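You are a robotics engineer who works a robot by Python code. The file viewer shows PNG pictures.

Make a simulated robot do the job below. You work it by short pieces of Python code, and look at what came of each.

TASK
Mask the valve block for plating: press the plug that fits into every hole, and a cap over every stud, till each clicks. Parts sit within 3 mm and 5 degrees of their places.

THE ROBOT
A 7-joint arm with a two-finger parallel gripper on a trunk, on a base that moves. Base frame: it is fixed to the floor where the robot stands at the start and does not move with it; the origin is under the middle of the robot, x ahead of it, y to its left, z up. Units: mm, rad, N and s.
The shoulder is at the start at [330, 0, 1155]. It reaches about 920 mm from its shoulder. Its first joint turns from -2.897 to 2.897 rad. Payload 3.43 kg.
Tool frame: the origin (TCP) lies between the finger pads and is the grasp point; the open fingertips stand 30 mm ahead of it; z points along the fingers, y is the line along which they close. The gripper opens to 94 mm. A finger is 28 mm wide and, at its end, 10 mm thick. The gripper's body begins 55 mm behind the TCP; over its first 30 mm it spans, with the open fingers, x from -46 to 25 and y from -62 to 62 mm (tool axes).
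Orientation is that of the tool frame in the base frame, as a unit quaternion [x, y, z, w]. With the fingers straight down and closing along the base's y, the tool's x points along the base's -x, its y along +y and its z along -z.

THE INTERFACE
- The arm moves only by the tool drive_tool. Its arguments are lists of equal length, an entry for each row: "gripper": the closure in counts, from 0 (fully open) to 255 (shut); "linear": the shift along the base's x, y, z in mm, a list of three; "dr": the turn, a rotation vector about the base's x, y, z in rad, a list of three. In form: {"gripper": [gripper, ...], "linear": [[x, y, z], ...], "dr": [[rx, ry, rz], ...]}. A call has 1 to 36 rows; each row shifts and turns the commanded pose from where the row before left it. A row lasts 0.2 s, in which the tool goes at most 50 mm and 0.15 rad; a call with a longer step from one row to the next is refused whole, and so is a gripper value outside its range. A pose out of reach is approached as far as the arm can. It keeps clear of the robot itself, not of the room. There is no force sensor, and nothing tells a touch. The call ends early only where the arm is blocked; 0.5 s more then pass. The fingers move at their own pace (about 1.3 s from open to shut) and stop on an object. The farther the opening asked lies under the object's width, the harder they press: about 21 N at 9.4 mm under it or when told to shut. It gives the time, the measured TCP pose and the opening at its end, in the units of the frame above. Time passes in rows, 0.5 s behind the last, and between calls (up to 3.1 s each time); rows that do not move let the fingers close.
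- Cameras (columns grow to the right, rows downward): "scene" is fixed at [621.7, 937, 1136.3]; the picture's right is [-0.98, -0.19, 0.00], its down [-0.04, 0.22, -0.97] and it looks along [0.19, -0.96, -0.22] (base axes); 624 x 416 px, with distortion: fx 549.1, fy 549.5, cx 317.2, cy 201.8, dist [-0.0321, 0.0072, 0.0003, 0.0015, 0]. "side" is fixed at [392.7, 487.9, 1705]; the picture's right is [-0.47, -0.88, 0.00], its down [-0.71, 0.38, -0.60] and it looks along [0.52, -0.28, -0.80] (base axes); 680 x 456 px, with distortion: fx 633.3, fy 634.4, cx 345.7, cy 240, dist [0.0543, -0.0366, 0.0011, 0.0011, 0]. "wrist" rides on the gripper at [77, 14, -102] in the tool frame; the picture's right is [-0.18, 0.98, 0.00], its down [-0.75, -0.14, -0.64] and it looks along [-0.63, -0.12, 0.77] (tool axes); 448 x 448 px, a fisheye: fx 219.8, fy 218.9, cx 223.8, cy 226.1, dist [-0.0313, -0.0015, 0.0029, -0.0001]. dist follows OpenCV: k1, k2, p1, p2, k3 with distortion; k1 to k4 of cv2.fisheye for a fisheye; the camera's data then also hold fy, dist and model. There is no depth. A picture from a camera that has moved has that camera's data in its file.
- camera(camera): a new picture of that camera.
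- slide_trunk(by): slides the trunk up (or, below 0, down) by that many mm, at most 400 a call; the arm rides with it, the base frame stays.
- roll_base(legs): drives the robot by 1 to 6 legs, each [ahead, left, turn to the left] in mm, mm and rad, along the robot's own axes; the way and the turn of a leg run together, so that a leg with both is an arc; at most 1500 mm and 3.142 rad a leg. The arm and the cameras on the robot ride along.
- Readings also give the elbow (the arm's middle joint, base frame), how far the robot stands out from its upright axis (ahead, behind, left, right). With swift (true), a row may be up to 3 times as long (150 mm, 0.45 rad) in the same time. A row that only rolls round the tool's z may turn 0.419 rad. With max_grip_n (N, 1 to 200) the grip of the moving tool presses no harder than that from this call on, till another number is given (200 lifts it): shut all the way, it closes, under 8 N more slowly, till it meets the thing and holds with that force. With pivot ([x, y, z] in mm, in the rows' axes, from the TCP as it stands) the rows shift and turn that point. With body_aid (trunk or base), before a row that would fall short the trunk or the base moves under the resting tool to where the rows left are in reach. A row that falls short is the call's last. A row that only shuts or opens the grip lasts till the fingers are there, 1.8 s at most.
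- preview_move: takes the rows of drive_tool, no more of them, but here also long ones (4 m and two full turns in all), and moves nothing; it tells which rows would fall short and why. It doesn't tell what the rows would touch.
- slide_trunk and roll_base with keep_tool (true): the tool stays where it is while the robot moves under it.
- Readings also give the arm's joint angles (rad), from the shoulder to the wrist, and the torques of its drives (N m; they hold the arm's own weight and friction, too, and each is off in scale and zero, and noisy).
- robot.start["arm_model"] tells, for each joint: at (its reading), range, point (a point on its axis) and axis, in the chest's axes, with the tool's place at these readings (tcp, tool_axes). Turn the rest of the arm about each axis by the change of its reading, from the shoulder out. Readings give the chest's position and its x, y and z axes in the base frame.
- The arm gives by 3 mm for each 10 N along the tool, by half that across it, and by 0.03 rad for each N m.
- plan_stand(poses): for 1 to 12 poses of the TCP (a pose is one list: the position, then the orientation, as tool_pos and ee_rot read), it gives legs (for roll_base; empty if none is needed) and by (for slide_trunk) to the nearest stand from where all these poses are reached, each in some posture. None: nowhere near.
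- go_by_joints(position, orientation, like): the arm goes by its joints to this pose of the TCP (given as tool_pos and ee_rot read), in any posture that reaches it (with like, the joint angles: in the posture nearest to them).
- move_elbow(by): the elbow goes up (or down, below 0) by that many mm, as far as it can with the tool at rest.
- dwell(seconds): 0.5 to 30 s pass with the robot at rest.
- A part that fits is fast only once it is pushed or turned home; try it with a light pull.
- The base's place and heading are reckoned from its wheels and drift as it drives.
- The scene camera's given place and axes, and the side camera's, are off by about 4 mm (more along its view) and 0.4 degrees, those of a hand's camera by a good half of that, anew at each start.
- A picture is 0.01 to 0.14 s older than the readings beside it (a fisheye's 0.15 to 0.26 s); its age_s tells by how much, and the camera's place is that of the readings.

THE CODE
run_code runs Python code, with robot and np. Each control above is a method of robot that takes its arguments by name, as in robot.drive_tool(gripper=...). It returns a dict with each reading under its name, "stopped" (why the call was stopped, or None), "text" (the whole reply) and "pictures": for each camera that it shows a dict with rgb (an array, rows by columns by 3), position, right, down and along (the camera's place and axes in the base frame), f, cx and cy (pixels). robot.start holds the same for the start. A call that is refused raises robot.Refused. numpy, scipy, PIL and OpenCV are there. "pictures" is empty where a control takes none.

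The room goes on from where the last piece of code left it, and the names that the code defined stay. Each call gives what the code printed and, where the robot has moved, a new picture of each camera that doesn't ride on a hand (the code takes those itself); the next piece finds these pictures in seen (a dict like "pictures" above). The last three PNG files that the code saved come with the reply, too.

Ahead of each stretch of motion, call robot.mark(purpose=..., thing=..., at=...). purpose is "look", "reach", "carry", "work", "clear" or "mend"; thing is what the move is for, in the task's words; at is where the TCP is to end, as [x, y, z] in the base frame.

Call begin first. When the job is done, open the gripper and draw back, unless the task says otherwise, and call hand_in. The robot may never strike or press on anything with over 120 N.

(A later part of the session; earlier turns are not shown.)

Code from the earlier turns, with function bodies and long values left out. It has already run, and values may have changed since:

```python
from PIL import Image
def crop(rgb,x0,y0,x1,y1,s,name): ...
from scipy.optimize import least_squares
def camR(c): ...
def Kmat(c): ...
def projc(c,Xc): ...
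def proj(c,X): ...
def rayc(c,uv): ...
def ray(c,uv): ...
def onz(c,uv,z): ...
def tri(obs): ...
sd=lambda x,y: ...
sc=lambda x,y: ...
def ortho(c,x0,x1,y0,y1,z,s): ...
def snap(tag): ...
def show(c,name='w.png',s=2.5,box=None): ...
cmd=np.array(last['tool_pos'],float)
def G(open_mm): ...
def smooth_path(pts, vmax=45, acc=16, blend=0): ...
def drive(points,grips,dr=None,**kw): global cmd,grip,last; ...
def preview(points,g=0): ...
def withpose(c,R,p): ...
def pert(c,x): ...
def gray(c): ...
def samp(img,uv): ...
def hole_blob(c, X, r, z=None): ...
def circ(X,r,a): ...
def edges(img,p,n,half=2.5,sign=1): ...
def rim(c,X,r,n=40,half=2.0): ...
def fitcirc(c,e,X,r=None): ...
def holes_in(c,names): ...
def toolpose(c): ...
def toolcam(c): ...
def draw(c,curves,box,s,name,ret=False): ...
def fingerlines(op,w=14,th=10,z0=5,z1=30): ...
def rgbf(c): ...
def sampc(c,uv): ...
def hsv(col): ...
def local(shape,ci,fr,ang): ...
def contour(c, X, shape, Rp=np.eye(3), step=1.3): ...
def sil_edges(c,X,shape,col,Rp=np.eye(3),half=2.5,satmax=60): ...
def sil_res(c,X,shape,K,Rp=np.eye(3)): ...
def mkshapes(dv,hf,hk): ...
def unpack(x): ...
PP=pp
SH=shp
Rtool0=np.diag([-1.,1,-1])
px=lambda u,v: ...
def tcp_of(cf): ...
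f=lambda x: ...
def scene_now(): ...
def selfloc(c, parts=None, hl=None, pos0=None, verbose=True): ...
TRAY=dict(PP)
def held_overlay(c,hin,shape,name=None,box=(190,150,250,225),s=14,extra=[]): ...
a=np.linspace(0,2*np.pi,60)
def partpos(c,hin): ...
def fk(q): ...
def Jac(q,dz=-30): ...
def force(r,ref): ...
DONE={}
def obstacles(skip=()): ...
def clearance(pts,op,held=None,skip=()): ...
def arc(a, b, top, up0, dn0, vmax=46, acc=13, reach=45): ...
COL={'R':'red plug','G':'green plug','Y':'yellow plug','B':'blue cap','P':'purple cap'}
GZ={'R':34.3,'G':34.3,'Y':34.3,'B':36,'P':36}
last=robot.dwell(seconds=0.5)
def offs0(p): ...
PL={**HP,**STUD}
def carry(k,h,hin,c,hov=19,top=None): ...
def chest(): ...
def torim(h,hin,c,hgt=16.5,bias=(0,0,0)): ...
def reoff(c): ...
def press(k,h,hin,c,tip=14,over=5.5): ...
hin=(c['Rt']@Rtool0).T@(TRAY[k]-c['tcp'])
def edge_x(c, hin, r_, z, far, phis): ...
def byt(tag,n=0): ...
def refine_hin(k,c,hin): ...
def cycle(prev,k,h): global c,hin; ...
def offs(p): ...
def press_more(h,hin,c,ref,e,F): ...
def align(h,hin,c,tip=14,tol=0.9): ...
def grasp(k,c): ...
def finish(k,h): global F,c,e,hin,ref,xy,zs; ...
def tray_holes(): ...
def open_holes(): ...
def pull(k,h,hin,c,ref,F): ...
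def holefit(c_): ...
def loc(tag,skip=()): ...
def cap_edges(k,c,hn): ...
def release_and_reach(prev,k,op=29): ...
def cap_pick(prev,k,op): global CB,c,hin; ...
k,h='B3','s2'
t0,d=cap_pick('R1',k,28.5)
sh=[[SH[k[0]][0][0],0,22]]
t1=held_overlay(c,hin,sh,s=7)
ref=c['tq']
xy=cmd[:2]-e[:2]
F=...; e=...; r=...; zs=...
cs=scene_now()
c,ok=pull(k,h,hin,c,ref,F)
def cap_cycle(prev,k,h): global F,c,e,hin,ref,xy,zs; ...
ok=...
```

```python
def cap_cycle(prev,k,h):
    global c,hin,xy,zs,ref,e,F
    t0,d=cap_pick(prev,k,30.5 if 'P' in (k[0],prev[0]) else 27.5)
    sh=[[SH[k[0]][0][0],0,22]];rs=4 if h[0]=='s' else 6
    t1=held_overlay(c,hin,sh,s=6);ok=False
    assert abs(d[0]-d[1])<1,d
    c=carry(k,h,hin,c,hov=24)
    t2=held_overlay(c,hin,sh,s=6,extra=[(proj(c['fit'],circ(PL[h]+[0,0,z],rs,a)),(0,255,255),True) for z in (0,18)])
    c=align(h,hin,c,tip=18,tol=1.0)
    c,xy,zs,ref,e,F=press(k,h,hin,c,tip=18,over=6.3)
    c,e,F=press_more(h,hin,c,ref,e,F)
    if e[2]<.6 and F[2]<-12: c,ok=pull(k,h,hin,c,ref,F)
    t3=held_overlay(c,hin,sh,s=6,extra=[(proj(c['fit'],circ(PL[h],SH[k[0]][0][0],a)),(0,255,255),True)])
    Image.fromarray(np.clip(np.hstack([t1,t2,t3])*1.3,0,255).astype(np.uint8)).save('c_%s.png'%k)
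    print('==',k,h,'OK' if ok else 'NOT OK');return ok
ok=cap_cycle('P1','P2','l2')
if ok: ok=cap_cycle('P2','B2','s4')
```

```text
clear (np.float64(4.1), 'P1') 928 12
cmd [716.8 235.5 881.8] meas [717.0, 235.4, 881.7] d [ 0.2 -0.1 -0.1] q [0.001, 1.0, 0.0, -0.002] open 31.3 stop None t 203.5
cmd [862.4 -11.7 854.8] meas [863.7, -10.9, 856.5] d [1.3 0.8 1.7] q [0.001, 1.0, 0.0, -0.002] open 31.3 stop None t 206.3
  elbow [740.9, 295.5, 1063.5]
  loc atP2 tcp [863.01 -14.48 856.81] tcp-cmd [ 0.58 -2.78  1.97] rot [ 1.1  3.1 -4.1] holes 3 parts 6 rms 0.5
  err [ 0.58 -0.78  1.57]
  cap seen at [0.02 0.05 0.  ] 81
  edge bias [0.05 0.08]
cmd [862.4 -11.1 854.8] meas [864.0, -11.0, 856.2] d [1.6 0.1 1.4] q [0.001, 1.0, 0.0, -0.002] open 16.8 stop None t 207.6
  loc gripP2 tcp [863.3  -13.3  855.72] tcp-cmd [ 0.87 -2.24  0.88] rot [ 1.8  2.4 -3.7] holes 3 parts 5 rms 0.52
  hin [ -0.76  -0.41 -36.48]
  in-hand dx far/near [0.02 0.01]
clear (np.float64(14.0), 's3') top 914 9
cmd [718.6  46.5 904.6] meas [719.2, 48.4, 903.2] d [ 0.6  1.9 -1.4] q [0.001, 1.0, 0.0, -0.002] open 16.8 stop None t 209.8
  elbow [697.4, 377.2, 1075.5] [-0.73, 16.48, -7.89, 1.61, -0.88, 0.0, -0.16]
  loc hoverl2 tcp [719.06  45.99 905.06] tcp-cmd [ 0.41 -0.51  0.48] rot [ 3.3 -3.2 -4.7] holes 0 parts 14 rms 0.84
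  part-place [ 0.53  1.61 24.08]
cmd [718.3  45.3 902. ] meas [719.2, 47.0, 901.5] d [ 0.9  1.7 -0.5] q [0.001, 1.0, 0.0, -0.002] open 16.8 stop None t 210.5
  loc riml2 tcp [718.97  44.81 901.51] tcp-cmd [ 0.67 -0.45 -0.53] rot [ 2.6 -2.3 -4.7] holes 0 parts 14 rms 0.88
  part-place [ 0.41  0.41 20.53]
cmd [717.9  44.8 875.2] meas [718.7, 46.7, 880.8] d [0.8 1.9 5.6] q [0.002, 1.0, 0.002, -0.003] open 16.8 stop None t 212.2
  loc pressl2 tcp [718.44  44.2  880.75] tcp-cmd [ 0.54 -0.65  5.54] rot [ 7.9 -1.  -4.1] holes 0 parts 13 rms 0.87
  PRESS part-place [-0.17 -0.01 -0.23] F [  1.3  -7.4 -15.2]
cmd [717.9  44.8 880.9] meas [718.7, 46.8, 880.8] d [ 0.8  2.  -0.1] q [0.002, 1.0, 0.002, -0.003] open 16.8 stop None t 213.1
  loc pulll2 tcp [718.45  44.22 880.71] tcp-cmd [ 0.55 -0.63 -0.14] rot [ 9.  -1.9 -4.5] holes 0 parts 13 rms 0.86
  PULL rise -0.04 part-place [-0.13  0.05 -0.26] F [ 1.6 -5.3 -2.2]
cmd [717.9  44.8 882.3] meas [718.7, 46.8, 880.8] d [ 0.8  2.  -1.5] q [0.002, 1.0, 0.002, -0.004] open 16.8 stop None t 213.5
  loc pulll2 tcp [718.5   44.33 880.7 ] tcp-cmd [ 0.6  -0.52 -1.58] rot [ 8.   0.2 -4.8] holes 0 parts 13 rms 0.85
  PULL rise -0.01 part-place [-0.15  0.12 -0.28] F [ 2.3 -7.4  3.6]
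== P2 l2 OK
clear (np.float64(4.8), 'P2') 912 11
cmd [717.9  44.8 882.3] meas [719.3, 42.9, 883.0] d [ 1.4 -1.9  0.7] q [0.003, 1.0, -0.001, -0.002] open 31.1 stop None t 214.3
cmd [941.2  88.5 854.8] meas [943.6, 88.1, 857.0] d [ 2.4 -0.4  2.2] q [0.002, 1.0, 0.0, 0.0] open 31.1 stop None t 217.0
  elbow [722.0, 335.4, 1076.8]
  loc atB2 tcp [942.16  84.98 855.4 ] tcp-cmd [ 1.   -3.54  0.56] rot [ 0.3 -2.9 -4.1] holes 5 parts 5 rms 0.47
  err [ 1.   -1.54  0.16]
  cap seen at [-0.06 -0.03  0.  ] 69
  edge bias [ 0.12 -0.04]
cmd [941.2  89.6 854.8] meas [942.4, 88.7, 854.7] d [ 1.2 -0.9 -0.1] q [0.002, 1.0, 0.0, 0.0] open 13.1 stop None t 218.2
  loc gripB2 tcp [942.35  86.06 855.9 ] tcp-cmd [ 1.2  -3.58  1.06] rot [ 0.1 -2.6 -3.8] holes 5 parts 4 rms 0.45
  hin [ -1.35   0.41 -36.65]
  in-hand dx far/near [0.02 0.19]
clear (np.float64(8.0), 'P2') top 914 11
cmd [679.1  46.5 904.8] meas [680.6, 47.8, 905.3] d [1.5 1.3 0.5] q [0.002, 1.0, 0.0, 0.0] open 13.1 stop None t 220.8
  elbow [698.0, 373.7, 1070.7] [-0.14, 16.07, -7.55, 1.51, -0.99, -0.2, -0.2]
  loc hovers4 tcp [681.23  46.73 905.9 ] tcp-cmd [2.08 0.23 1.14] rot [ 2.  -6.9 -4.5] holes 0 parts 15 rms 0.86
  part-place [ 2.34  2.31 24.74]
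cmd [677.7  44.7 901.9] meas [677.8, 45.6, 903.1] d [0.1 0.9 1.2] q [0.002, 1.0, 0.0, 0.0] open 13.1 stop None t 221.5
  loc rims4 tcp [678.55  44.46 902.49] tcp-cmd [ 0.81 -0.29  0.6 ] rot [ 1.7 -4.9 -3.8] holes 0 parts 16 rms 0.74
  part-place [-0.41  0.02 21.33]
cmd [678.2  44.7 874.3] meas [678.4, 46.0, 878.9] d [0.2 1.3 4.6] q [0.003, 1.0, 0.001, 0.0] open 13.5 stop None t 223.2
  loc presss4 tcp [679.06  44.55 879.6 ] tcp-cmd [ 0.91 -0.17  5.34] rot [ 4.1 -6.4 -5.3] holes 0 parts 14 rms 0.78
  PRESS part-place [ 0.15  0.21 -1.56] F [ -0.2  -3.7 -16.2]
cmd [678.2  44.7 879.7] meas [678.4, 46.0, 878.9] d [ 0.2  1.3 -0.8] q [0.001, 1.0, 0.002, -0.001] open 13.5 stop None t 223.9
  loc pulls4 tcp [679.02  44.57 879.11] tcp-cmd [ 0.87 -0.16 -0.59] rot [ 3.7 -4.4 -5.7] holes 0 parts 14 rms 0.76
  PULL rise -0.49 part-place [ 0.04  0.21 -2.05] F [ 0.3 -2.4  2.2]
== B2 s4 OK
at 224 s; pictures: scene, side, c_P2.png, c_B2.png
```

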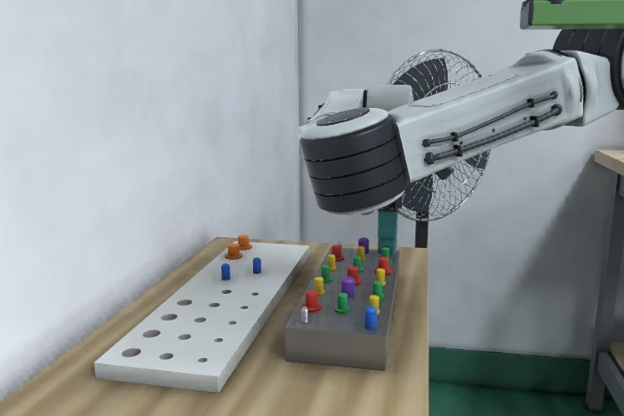

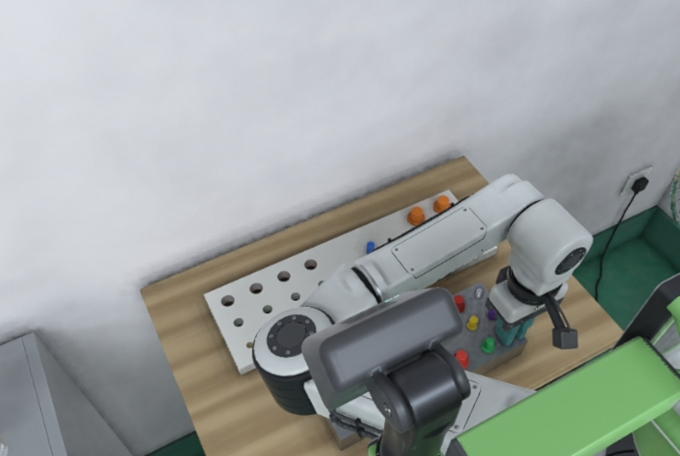

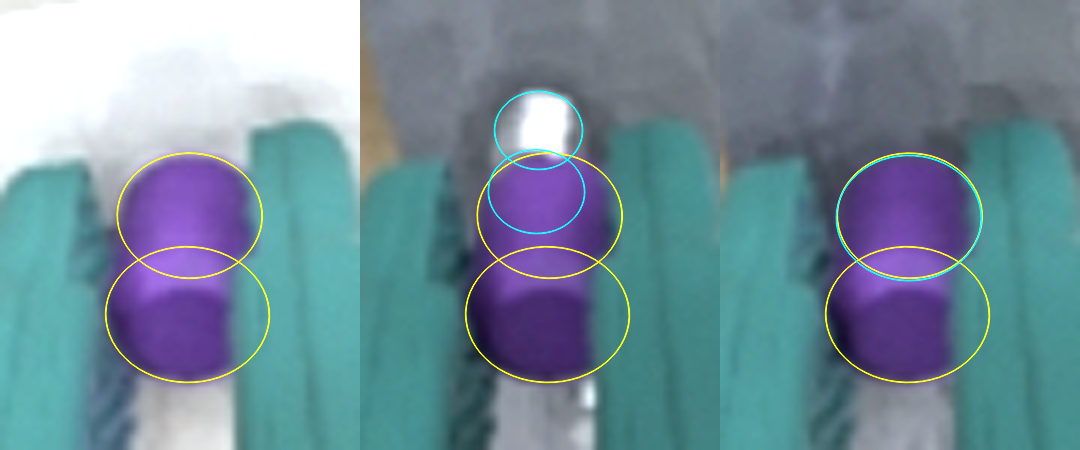

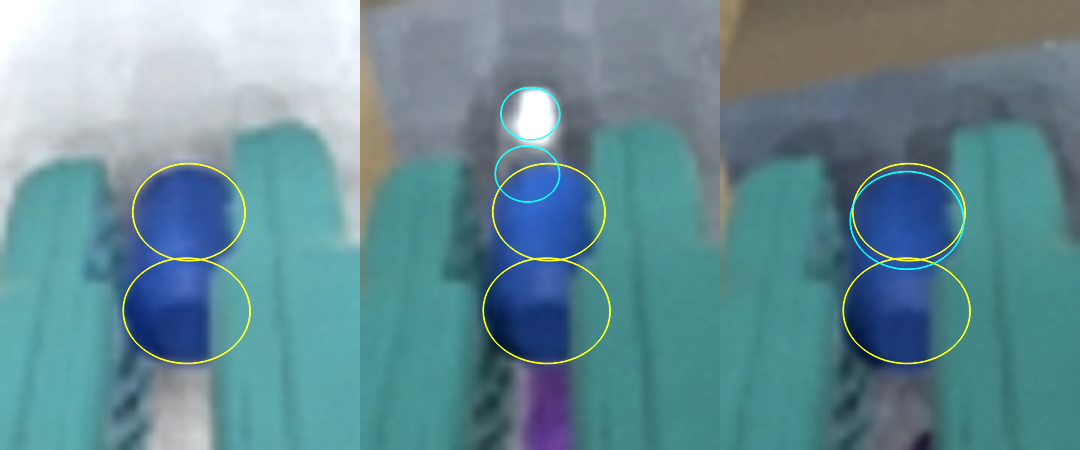

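```python
z0=c['tcp'][2];g=cmd+[0,0,.45];r=drive([g,g],255);c=loc('pulls4');F=force(r,ref);print('rise',round(c['tcp'][2]-z0,2),F)
if c['tcp'][2]-z0<.4:
    ok=cap_cycle('B2','B4','s3')
    if ok: ok=cap_cycle('B4','B1','s1')
```

```text
cmd [678.2  44.7 880.2] meas [678.4, 45.9, 878.9] d [ 0.2  1.2 -1.3] q [0.001, 1.0, 0.002, -0.001] open 13.5 stop None t 224.4
  loc pulls4 tcp [679.02  44.52 879.12] tcp-cmd [ 0.86 -0.2  -1.04] rot [ 4.5 -4.9 -5. ] holes 0 parts 14 rms 0.77
rise 0.01 [-1.4 -5.3  3.9]
clear (np.float64(5.2), 'B2') 912 10
cmd [678.2  44.7 880.2] meas [677.8, 44.1, 881.5] d [-0.4 -0.6  1.3] q [0.001, 1.0, 0.002, -0.001] open 27.3 stop None t 225.2
cmd [886.8 106.9 854.8] meas [886.9, 105.3, 856.7] d [ 0.1 -1.6  1.9] q [0.001, 1.0, 0.002, -0.001] open 27.3 stop None t 227.9
  elbow [697.1, 374.4, 1068.3]
  loc atB4 tcp [888.53 103.48 854.58] tcp-cmd [ 1.75 -3.46 -0.26] rot [ 3.4 -2.  -4.8] holes 9 parts 5 rms 0.69
  err [ 1.75 -1.46 -0.66]
  cap seen at [-0.14  0.04  0.  ] 69
  edge bias [0.05 0.05]
cmd [886.8 108.1 854.8] meas [888.3, 105.7, 855.6] d [ 1.5 -2.4  0.8] q [0.001, 1.0, 0.002, -0.001] open 13.5 stop None t 228.9
  loc gripB4 tcp [887.62 104.28 854.61] tcp-cmd [ 0.84 -3.79 -0.23] rot [ 3.5 -3.2 -5.1] holes 9 parts 4 rms 0.66
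  hin [ -1.1    0.57 -35.37]
  in-hand dx far/near [-0.16  0.13]
clear (np.float64(18.3), 'R2') top 913 8
cmd [759.   46.5 903.5] meas [759.0, 45.8, 903.1] d [-0.  -0.7 -0.4] q [0.001, 1.0, 0.002, -0.001] open 13.5 stop None t 230.9
  elbow [705.5, 365.9, 1080.2] [-0.72, 17.32, -8.3, 1.63, -0.88, -0.09, -0.19]
  loc hovers3 tcp [760.69  45.04 905.15] tcp-cmd [ 1.68 -1.46  1.68] rot [ 4.7 -2.2 -5.1] holes 0 parts 15 rms 0.94
  part-place [ 1.76  0.72 25.27]
cmd [758.   45.9 900.3] meas [760.1, 46.7, 899.8] d [ 2.1  0.8 -0.5] q [0.001, 1.0, 0.002, -0.001] open 13.5 stop None t 231.6
  loc rims3 tcp [759.89  44.13 900.08] tcp-cmd [ 1.88 -1.78 -0.25] rot [ 5.6 -2.1 -5.2] holes 0 parts 14 rms 0.96
  part-place [ 0.95 -0.16 20.21]
cmd [757.1  46.1 873.8] meas [759.0, 46.0, 879.3] d [ 1.9 -0.1  5.5] q [0.002, 1.0, 0.002, 0.002] open 13.5 stop None t 233.3
  loc presss3 tcp [758.73  44.44 878.97] tcp-cmd [ 1.67 -1.64  5.15] rot [ 4.8 -8.  -3.8] holes 0 parts 13 rms 0.97
  PRESS part-place [ 0.    0.11 -0.91] F [ -2.1  -1.5 -14.2]
cmd [757.1  46.1 879.1] meas [759.0, 46.0, 879.3] d [ 1.9 -0.1  0.2] q [0.002, 1.0, 0.002, 0.002] open 13.5 stop None t 234.0
  loc pulls3 tcp [758.7   44.43 878.98] tcp-cmd [ 1.64 -1.65 -0.1 ] rot [ 4.8 -8.6 -4.3] holes 0 parts 13 rms 0.95
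  PULL rise 0.0 part-place [-0.01  0.1  -0.9 ] F [-2.1  0.6  0.3]
cmd [757.1  46.1 879.9] meas [759.0, 46.0, 879.3] d [ 1.9 -0.1 -0.6] q [0.002, 1.0, 0.001, 0.002] open 13.5 stop None t 234.5
  loc pulls3 tcp [758.71  44.45 878.96] tcp-cmd [ 1.65 -1.63 -0.9 ] rot [ 4.9 -8.2 -4.4] holes 0 parts 13 rms 0.92
  PULL rise -0.02 part-place [-0.01  0.13 -0.92] F [-3.   0.1  2.2]
== B4 s3 OK
clear (np.float64(5.6), 'B4') 916 10
cmd [757.1  46.1 879.9] meas [757.3, 46.6, 880.8] d [0.2 0.5 0.9] q [0.002, 1.0, 0.001, 0.001] open 27.4 stop None t 235.5
cmd [927.1 144.7 854.8] meas [927.9, 145.4, 855.3] d [0.8 0.7 0.5] q [0.002, 1.0, 0.001, 0.0] open 27.4 stop None t 237.8
  elbow [694.8, 381.7, 1074.9]
  loc atB1 tcp [926.68 142.53 858.58] tcp-cmd [-0.37 -2.17  3.74] rot [ 1.3 -1.5 -3.1] holes 9 parts 3 rms 0.44
  err [-0.37 -0.17  3.34]
  cap seen at [-0.15  0.01  0.  ] 68
  edge bias [-0.07  0.01]
cmd [927.1 144.7 854.8] meas [926.4, 144.5, 855.9] d [-0.7 -0.2  1.1] q [0.001, 1.0, 0.0, 0.001] open 13.0 stop None t 238.8
  loc gripB1 tcp [926.44 142.01 855.33] tcp-cmd [-0.62 -2.69  0.49] rot [ 1.5 -4.5 -3.6] holes 10 parts 2 rms 0.38
  hin [  0.3    0.64 -36.09]
  in-hand dx far/near [-0.47 -0.53]
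clear (np.float64(17.0), 'R1') top 914 11
cmd [758.1 326.5 904.2] meas [760.0, 327.7, 903.0] d [ 1.9  1.2 -1.2] q [0.002, 1.0, 0.001, 0.0] open 12.9 stop None t 241.6
  elbow [498.0, 521.5, 1090.6] [-0.04, 17.86, -8.38, 0.94, -0.92, -0.11, -0.16]
  loc hovers1 tcp [760.08 326.02 902.93] tcp-cmd [ 1.98 -0.48 -1.26] rot [ 0.9 -1.9 -4. ] holes 0 parts 18 rms 0.86
  part-place [ 2.05  1.55 22.34]
cmd [756.9 325.3 902.5] meas [759.4, 326.2, 901.7] d [ 2.5  0.9 -0.8] q [0.002, 1.0, 0.001, 0.0] open 12.9 stop None t 242.3
  loc rims1 tcp [759.75 324.72 902.07] tcp-cmd [ 2.82 -0.6  -0.45] rot [ 1.1 -1.9 -3.5] holes 0 parts 18 rms 0.85
  part-place [ 1.73  0.27 21.48]
cmd [755.2 325.1 902.5] meas [756.6, 326.3, 901.4] d [ 1.4  1.2 -1.1] q [0.002, 1.0, 0.001, 0.0] open 12.9 stop None t 243.0
  loc rims1 tcp [757.7  324.15 901.67] tcp-cmd [ 2.49 -0.91 -0.85] rot [ 1.1 -2.8 -3.4] holes 0 parts 19 rms 0.82
  part-place [-0.3  -0.31 21.08]
cmd [755.5 325.4 875.1] meas [757.0, 326.0, 880.1] d [1.5 0.6 5. ] q [0.002, 1.0, 0.001, 0.002] open 13.0 stop None t 244.7
  loc presss1 tcp [757.68 324.61 880.58] tcp-cmd [ 2.17 -0.75  5.44] rot [ 3.  -8.4 -2.3] holes 0 parts 17 rms 0.85
  PRESS part-place [-0.11  0.22 -0.01] F [ -0.6  -3.2 -17.4]
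cmd [755.5 325.4 880.7] meas [757.0, 325.9, 879.8] d [ 1.5  0.5 -0.9] q [0.001, 1.0, 0.003, 0.001] open 12.9 stop None t 245.5
  loc pulls1 tcp [757.69 324.6  880.02] tcp-cmd [ 2.18 -0.77 -0.66] rot [ 4.3 -4.9 -1.7] holes 0 parts 17 rms 0.84
  PULL rise -0.56 part-place [-0.23  0.25 -0.57] F [-1.3 -2.4  2.5]
== B1 s1 OK
at 246 s; pictures: scene, side, c_B4.png, c_B1.png
```

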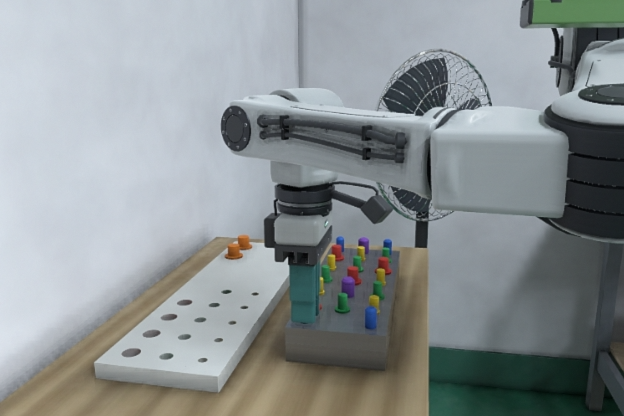

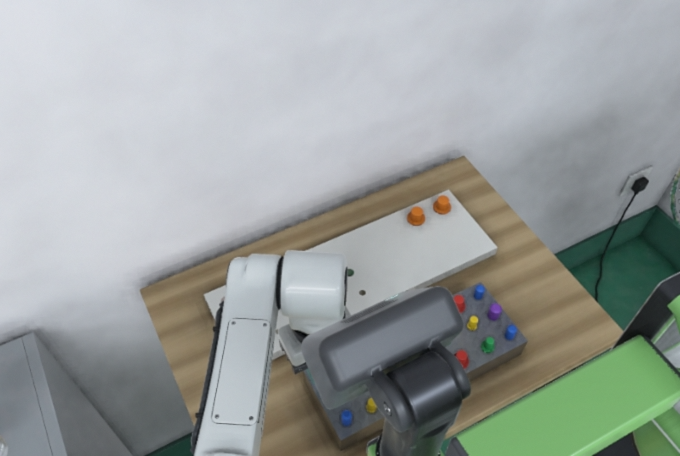

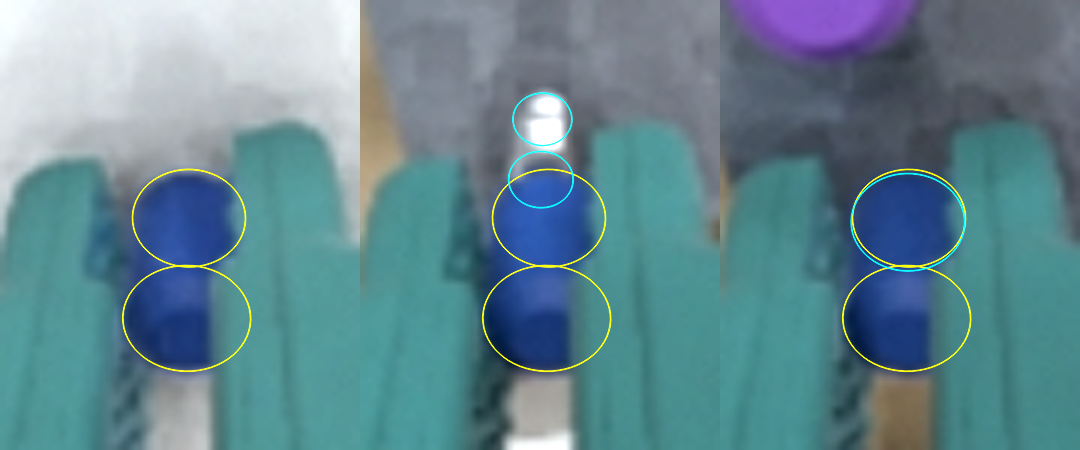

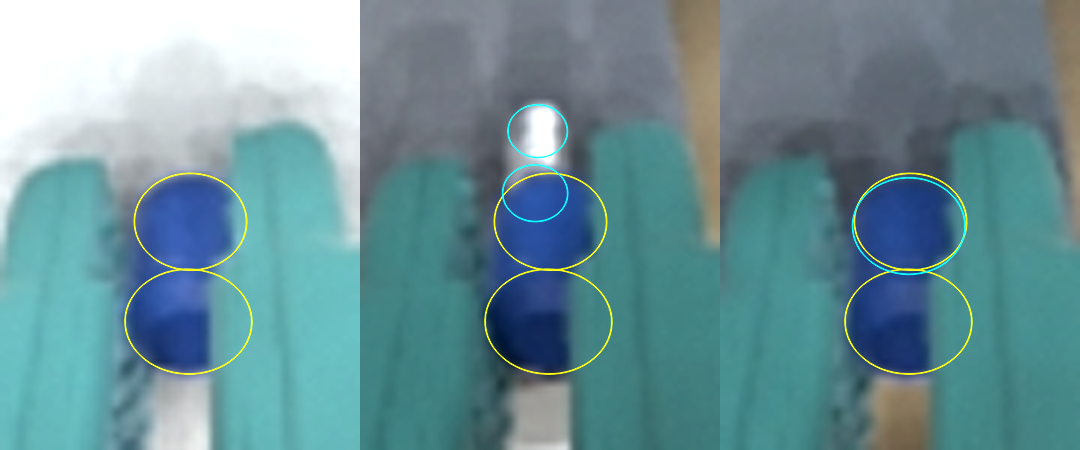

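```python
z0=c['tcp'][2];g=cmd+[0,0,.35];r=drive([g,g],255);c=loc('pulls1');F=force(r,ref);print('rise',round(c['tcp'][2]-z0,2),F)
assert c['tcp'][2]-z0<.4
goal=np.array([765,255,990.])
robot.mark(purpose='clear',thing='last blue cap; hand clear of the block',at=goal.tolist())
drive([cmd],G(28))
assert last['opening']>24
pts=smooth_path([cmd,cmd+[0,0,70],goal],acc=12,blend=40)
print(clearance(pts,28))
gr=[G(28) if p_[2]<925 else 0 for p_ in pts]
r=drive(np.vstack([pts,goal,goal,goal]),gr+[0,0,0])
c=loc('final');show(c,'w1.png',4,(60,50,448,240))
cs=scene_now();show(cs,'s.png',7,(270,220,420,380))
cf=c['fit']
for k_,h_ in DONE.items():
    X=PL[h_]+[.2,.15,0];Ks=[(cc,sil_edges(cc,X,SH[k_[0]],k_[0],half=2.5)) for cc in (cf,)]
    f=lambda d:np.concatenate([sil_res(cc,X+[d[0],d[1],0],SH[k_[0]],K) for cc,K in Ks]+[np.array(d)*.01])
    s=least_squares(f,[0,0],loss='soft_l1',f_scale=.3);print(k_,h_,s.x.round(2),len(Ks[0][1]),np.sqrt((s.fun**2).mean()).round(2))
cur=[(contour(cs,PL[h_],SH[k_[0]])[:,3:5],(255,255,255),False) for k_,h_ in DONE.items()]+[(contour(cs,PP[k_],SH['O'])[:,3:5],(0,0,0),False) for k_ in ('O1','O2')]
draw(cs,cur,(215,225,410,345),8,'s2.png')
```

```text
cmd [755.5 325.4 881. ] meas [757.0, 325.9, 879.8] d [ 1.5  0.5 -1.2] q [0.001, 1.0, 0.003, 0.001] open 12.9 stop None t 246.0
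  loc pulls1 tcp [757.7  324.59 880.03] tcp-cmd [ 2.19 -0.78 -1.  ] rot [ 4.8 -3.5 -2.2] holes 0 parts 17 rms 0.88
rise 0.0 [-1.3 -2.5  1. ]
cmd [755.5 325.4 881. ] meas [756.5, 325.1, 880.3] d [ 1.  -0.3 -0.7] q [0.001, 1.0, 0.002, 0.001] open 27.9 stop None t 247.0
(np.float64(6.1), 'B1')
cmd [765. 255. 990.] meas [764.6, 255.1, 989.8] d [-0.4  0.1 -0.2] q [0.001, 1.0, 0.001, -0.001] open 93.8 stop None t 249.1
  loc final tcp [765.49 253.1  989.45] tcp-cmd [ 0.49 -1.9  -0.55] rot [ 2.1  3.9 -2. ] holes 0 parts 20 rms 0.89
R4 L4 [0.05 0.02] 51 0.23
G5 M5 [-0.09  0.54] 40 0.58
Y5 S5 [ 0.02 -0.19] 33 0.14
G4 M4 [0.08 0.2 ] 35 0.9
Y3 S4 [-0.26  0.14] 20 0.49
G3 M2 [-0.19  0.16] 27 0.62
R3 L3 [ 0.06 -0.02] 50 0.16
G2 M3 [-0.03  0.41] 40 0.48
Y4 S3 [ 0.18 -0.8 ] 29 0.23
R2 L2 [-0.13 -0.03] 49 0.25
Y2 S2 [ 0.16 -0.54] 33 0.19
G1 M1 [-0.32  0.45] 40 0.49
Y1 S1 [ 0.11 -0.06] 36 0.14
R1 L1 [ 0.08 -0.15] 50 0.19
B3 s2 [0.16 0.03] 34 0.38
P1 l1 [ 0.06 -0.13] 32 0.39
P2 l2 [0.09 0.39] 33 0.21
B2 s4 [0.22 0.04] 29 0.2
B4 s3 [-0.19  0.17] 28 0.24
B1 s1 [-0.23 -0.07] 36 0.15
at 249 s; pictures: scene, side, w1.png, s.png, s2.png
```

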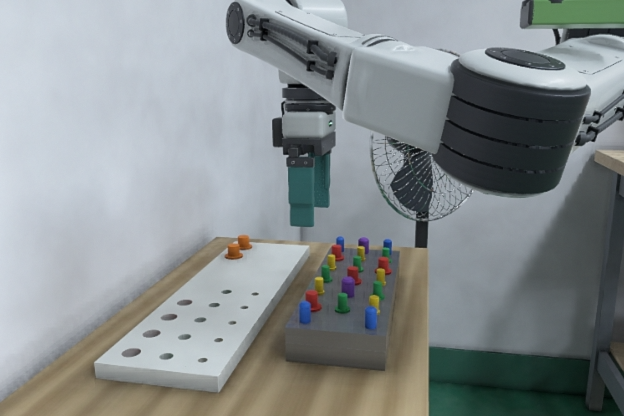

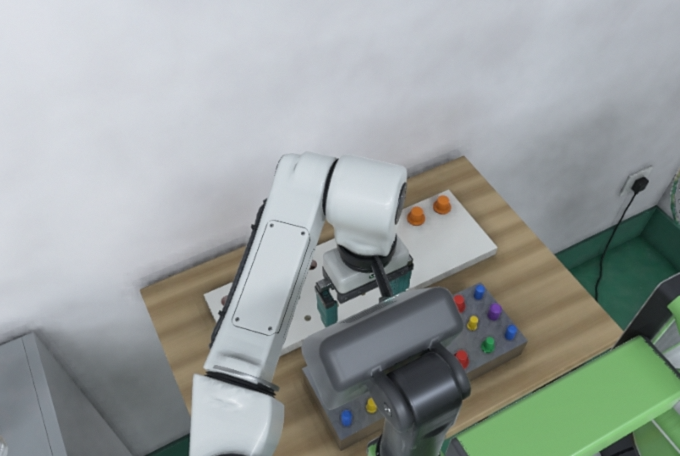

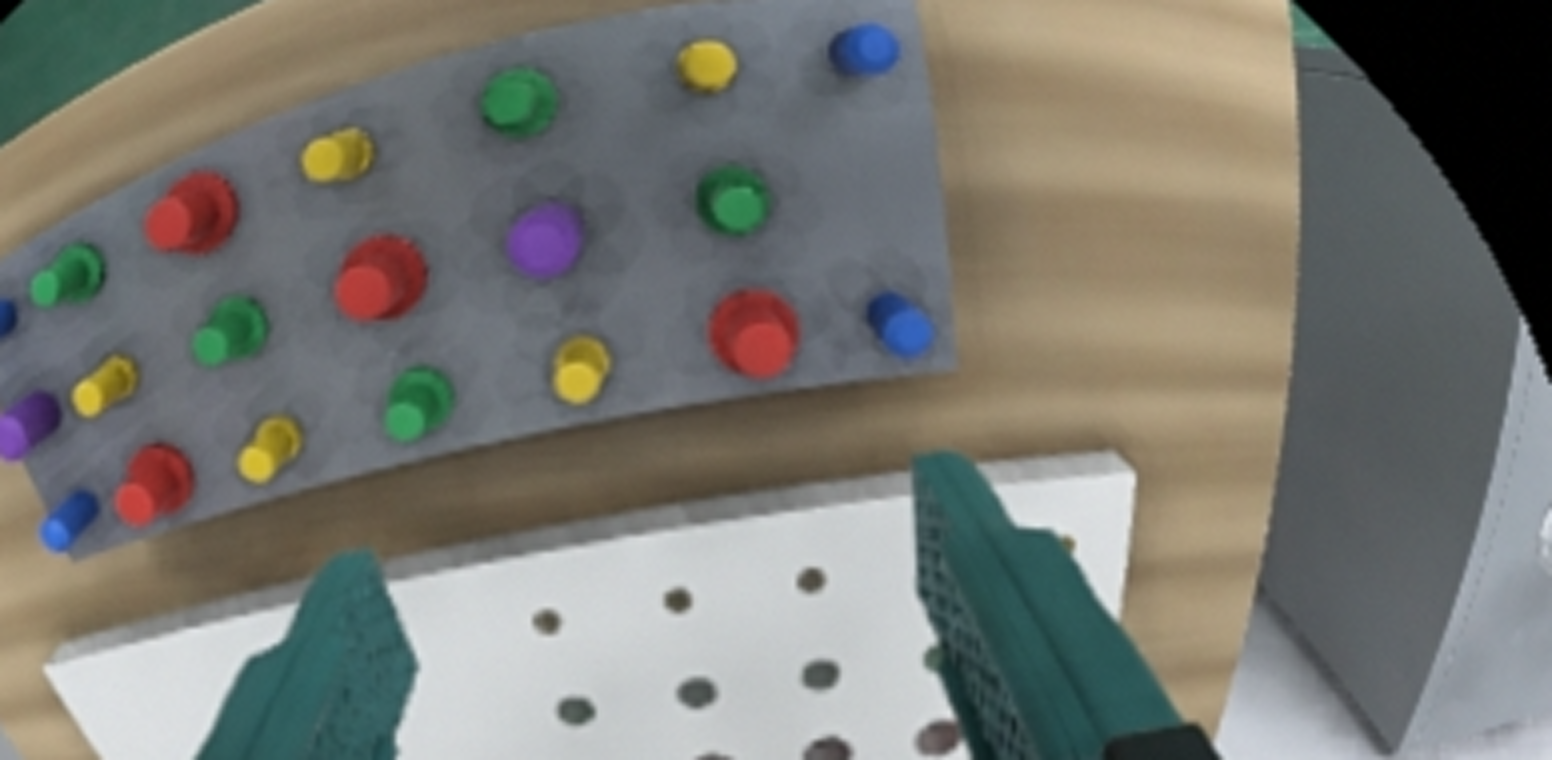

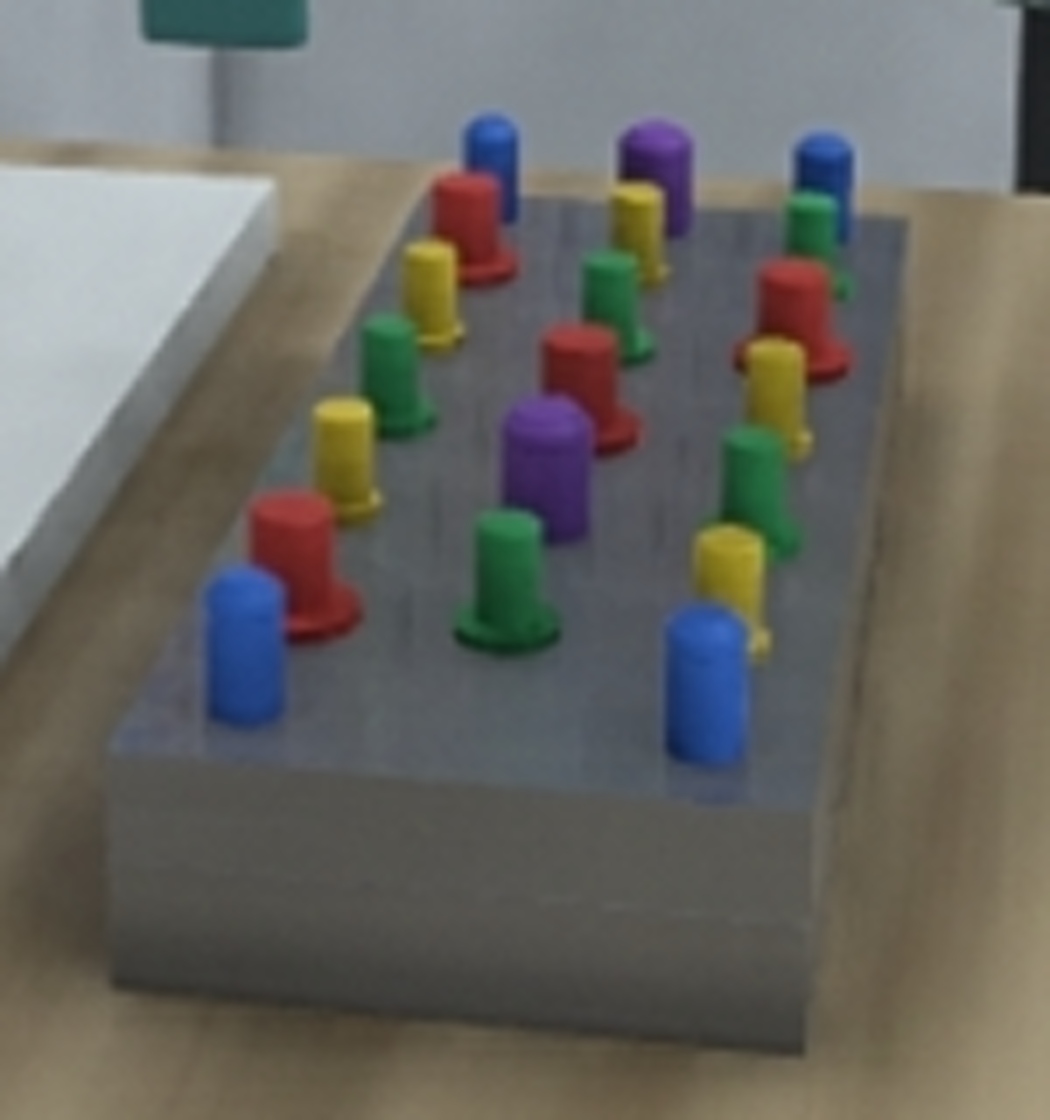

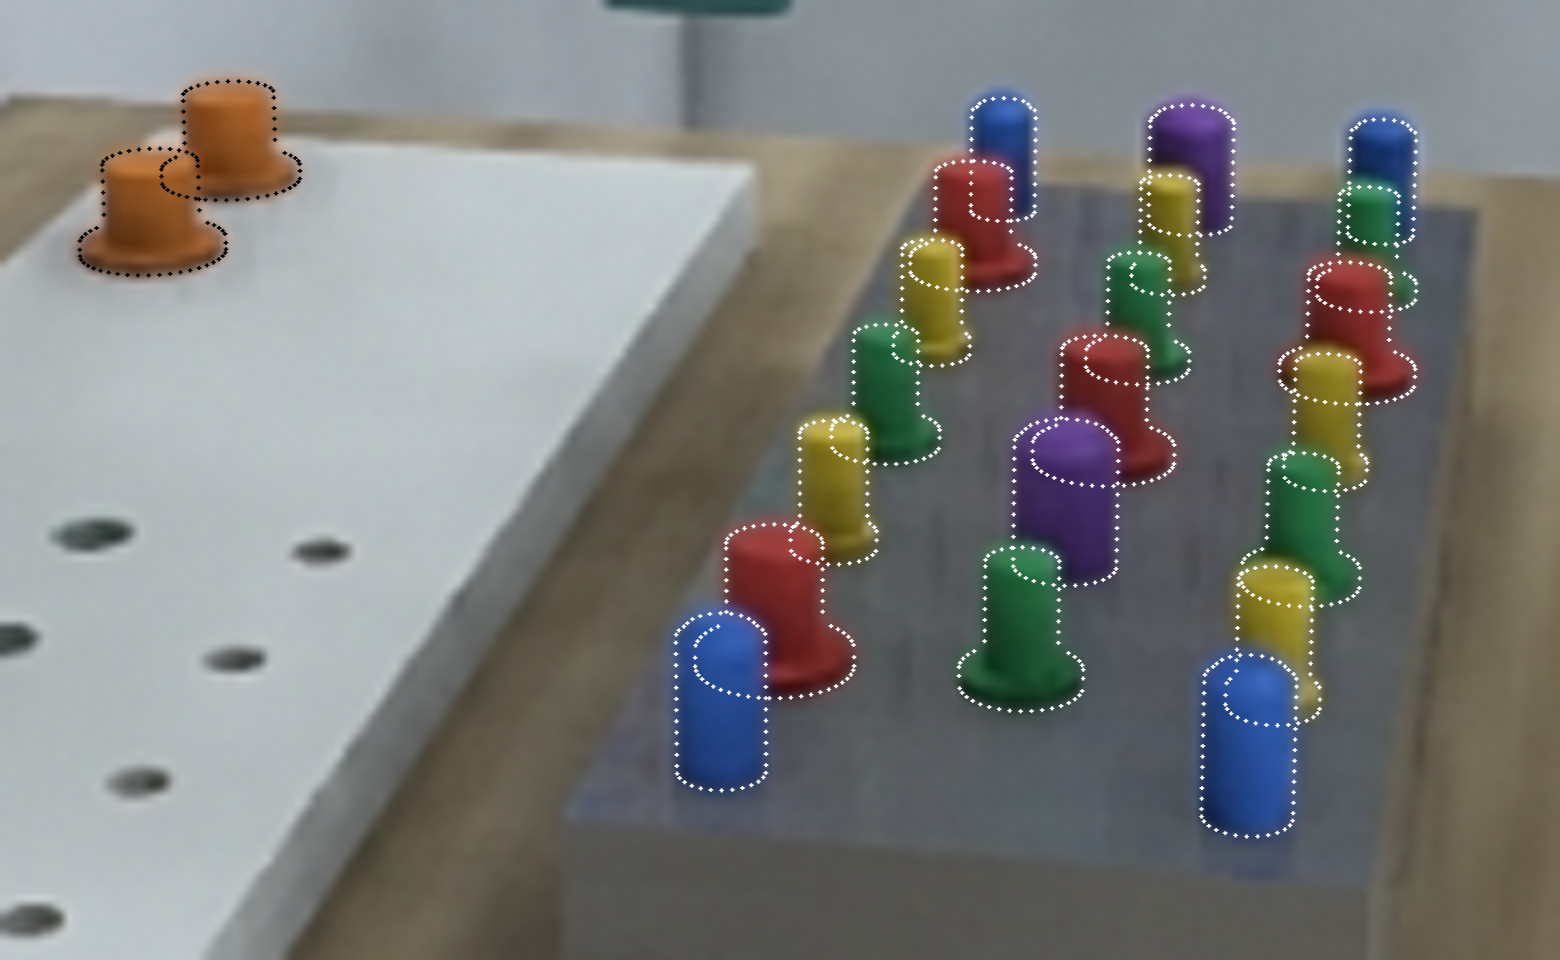

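Request:
hand_in()

```text
Handed in.
```

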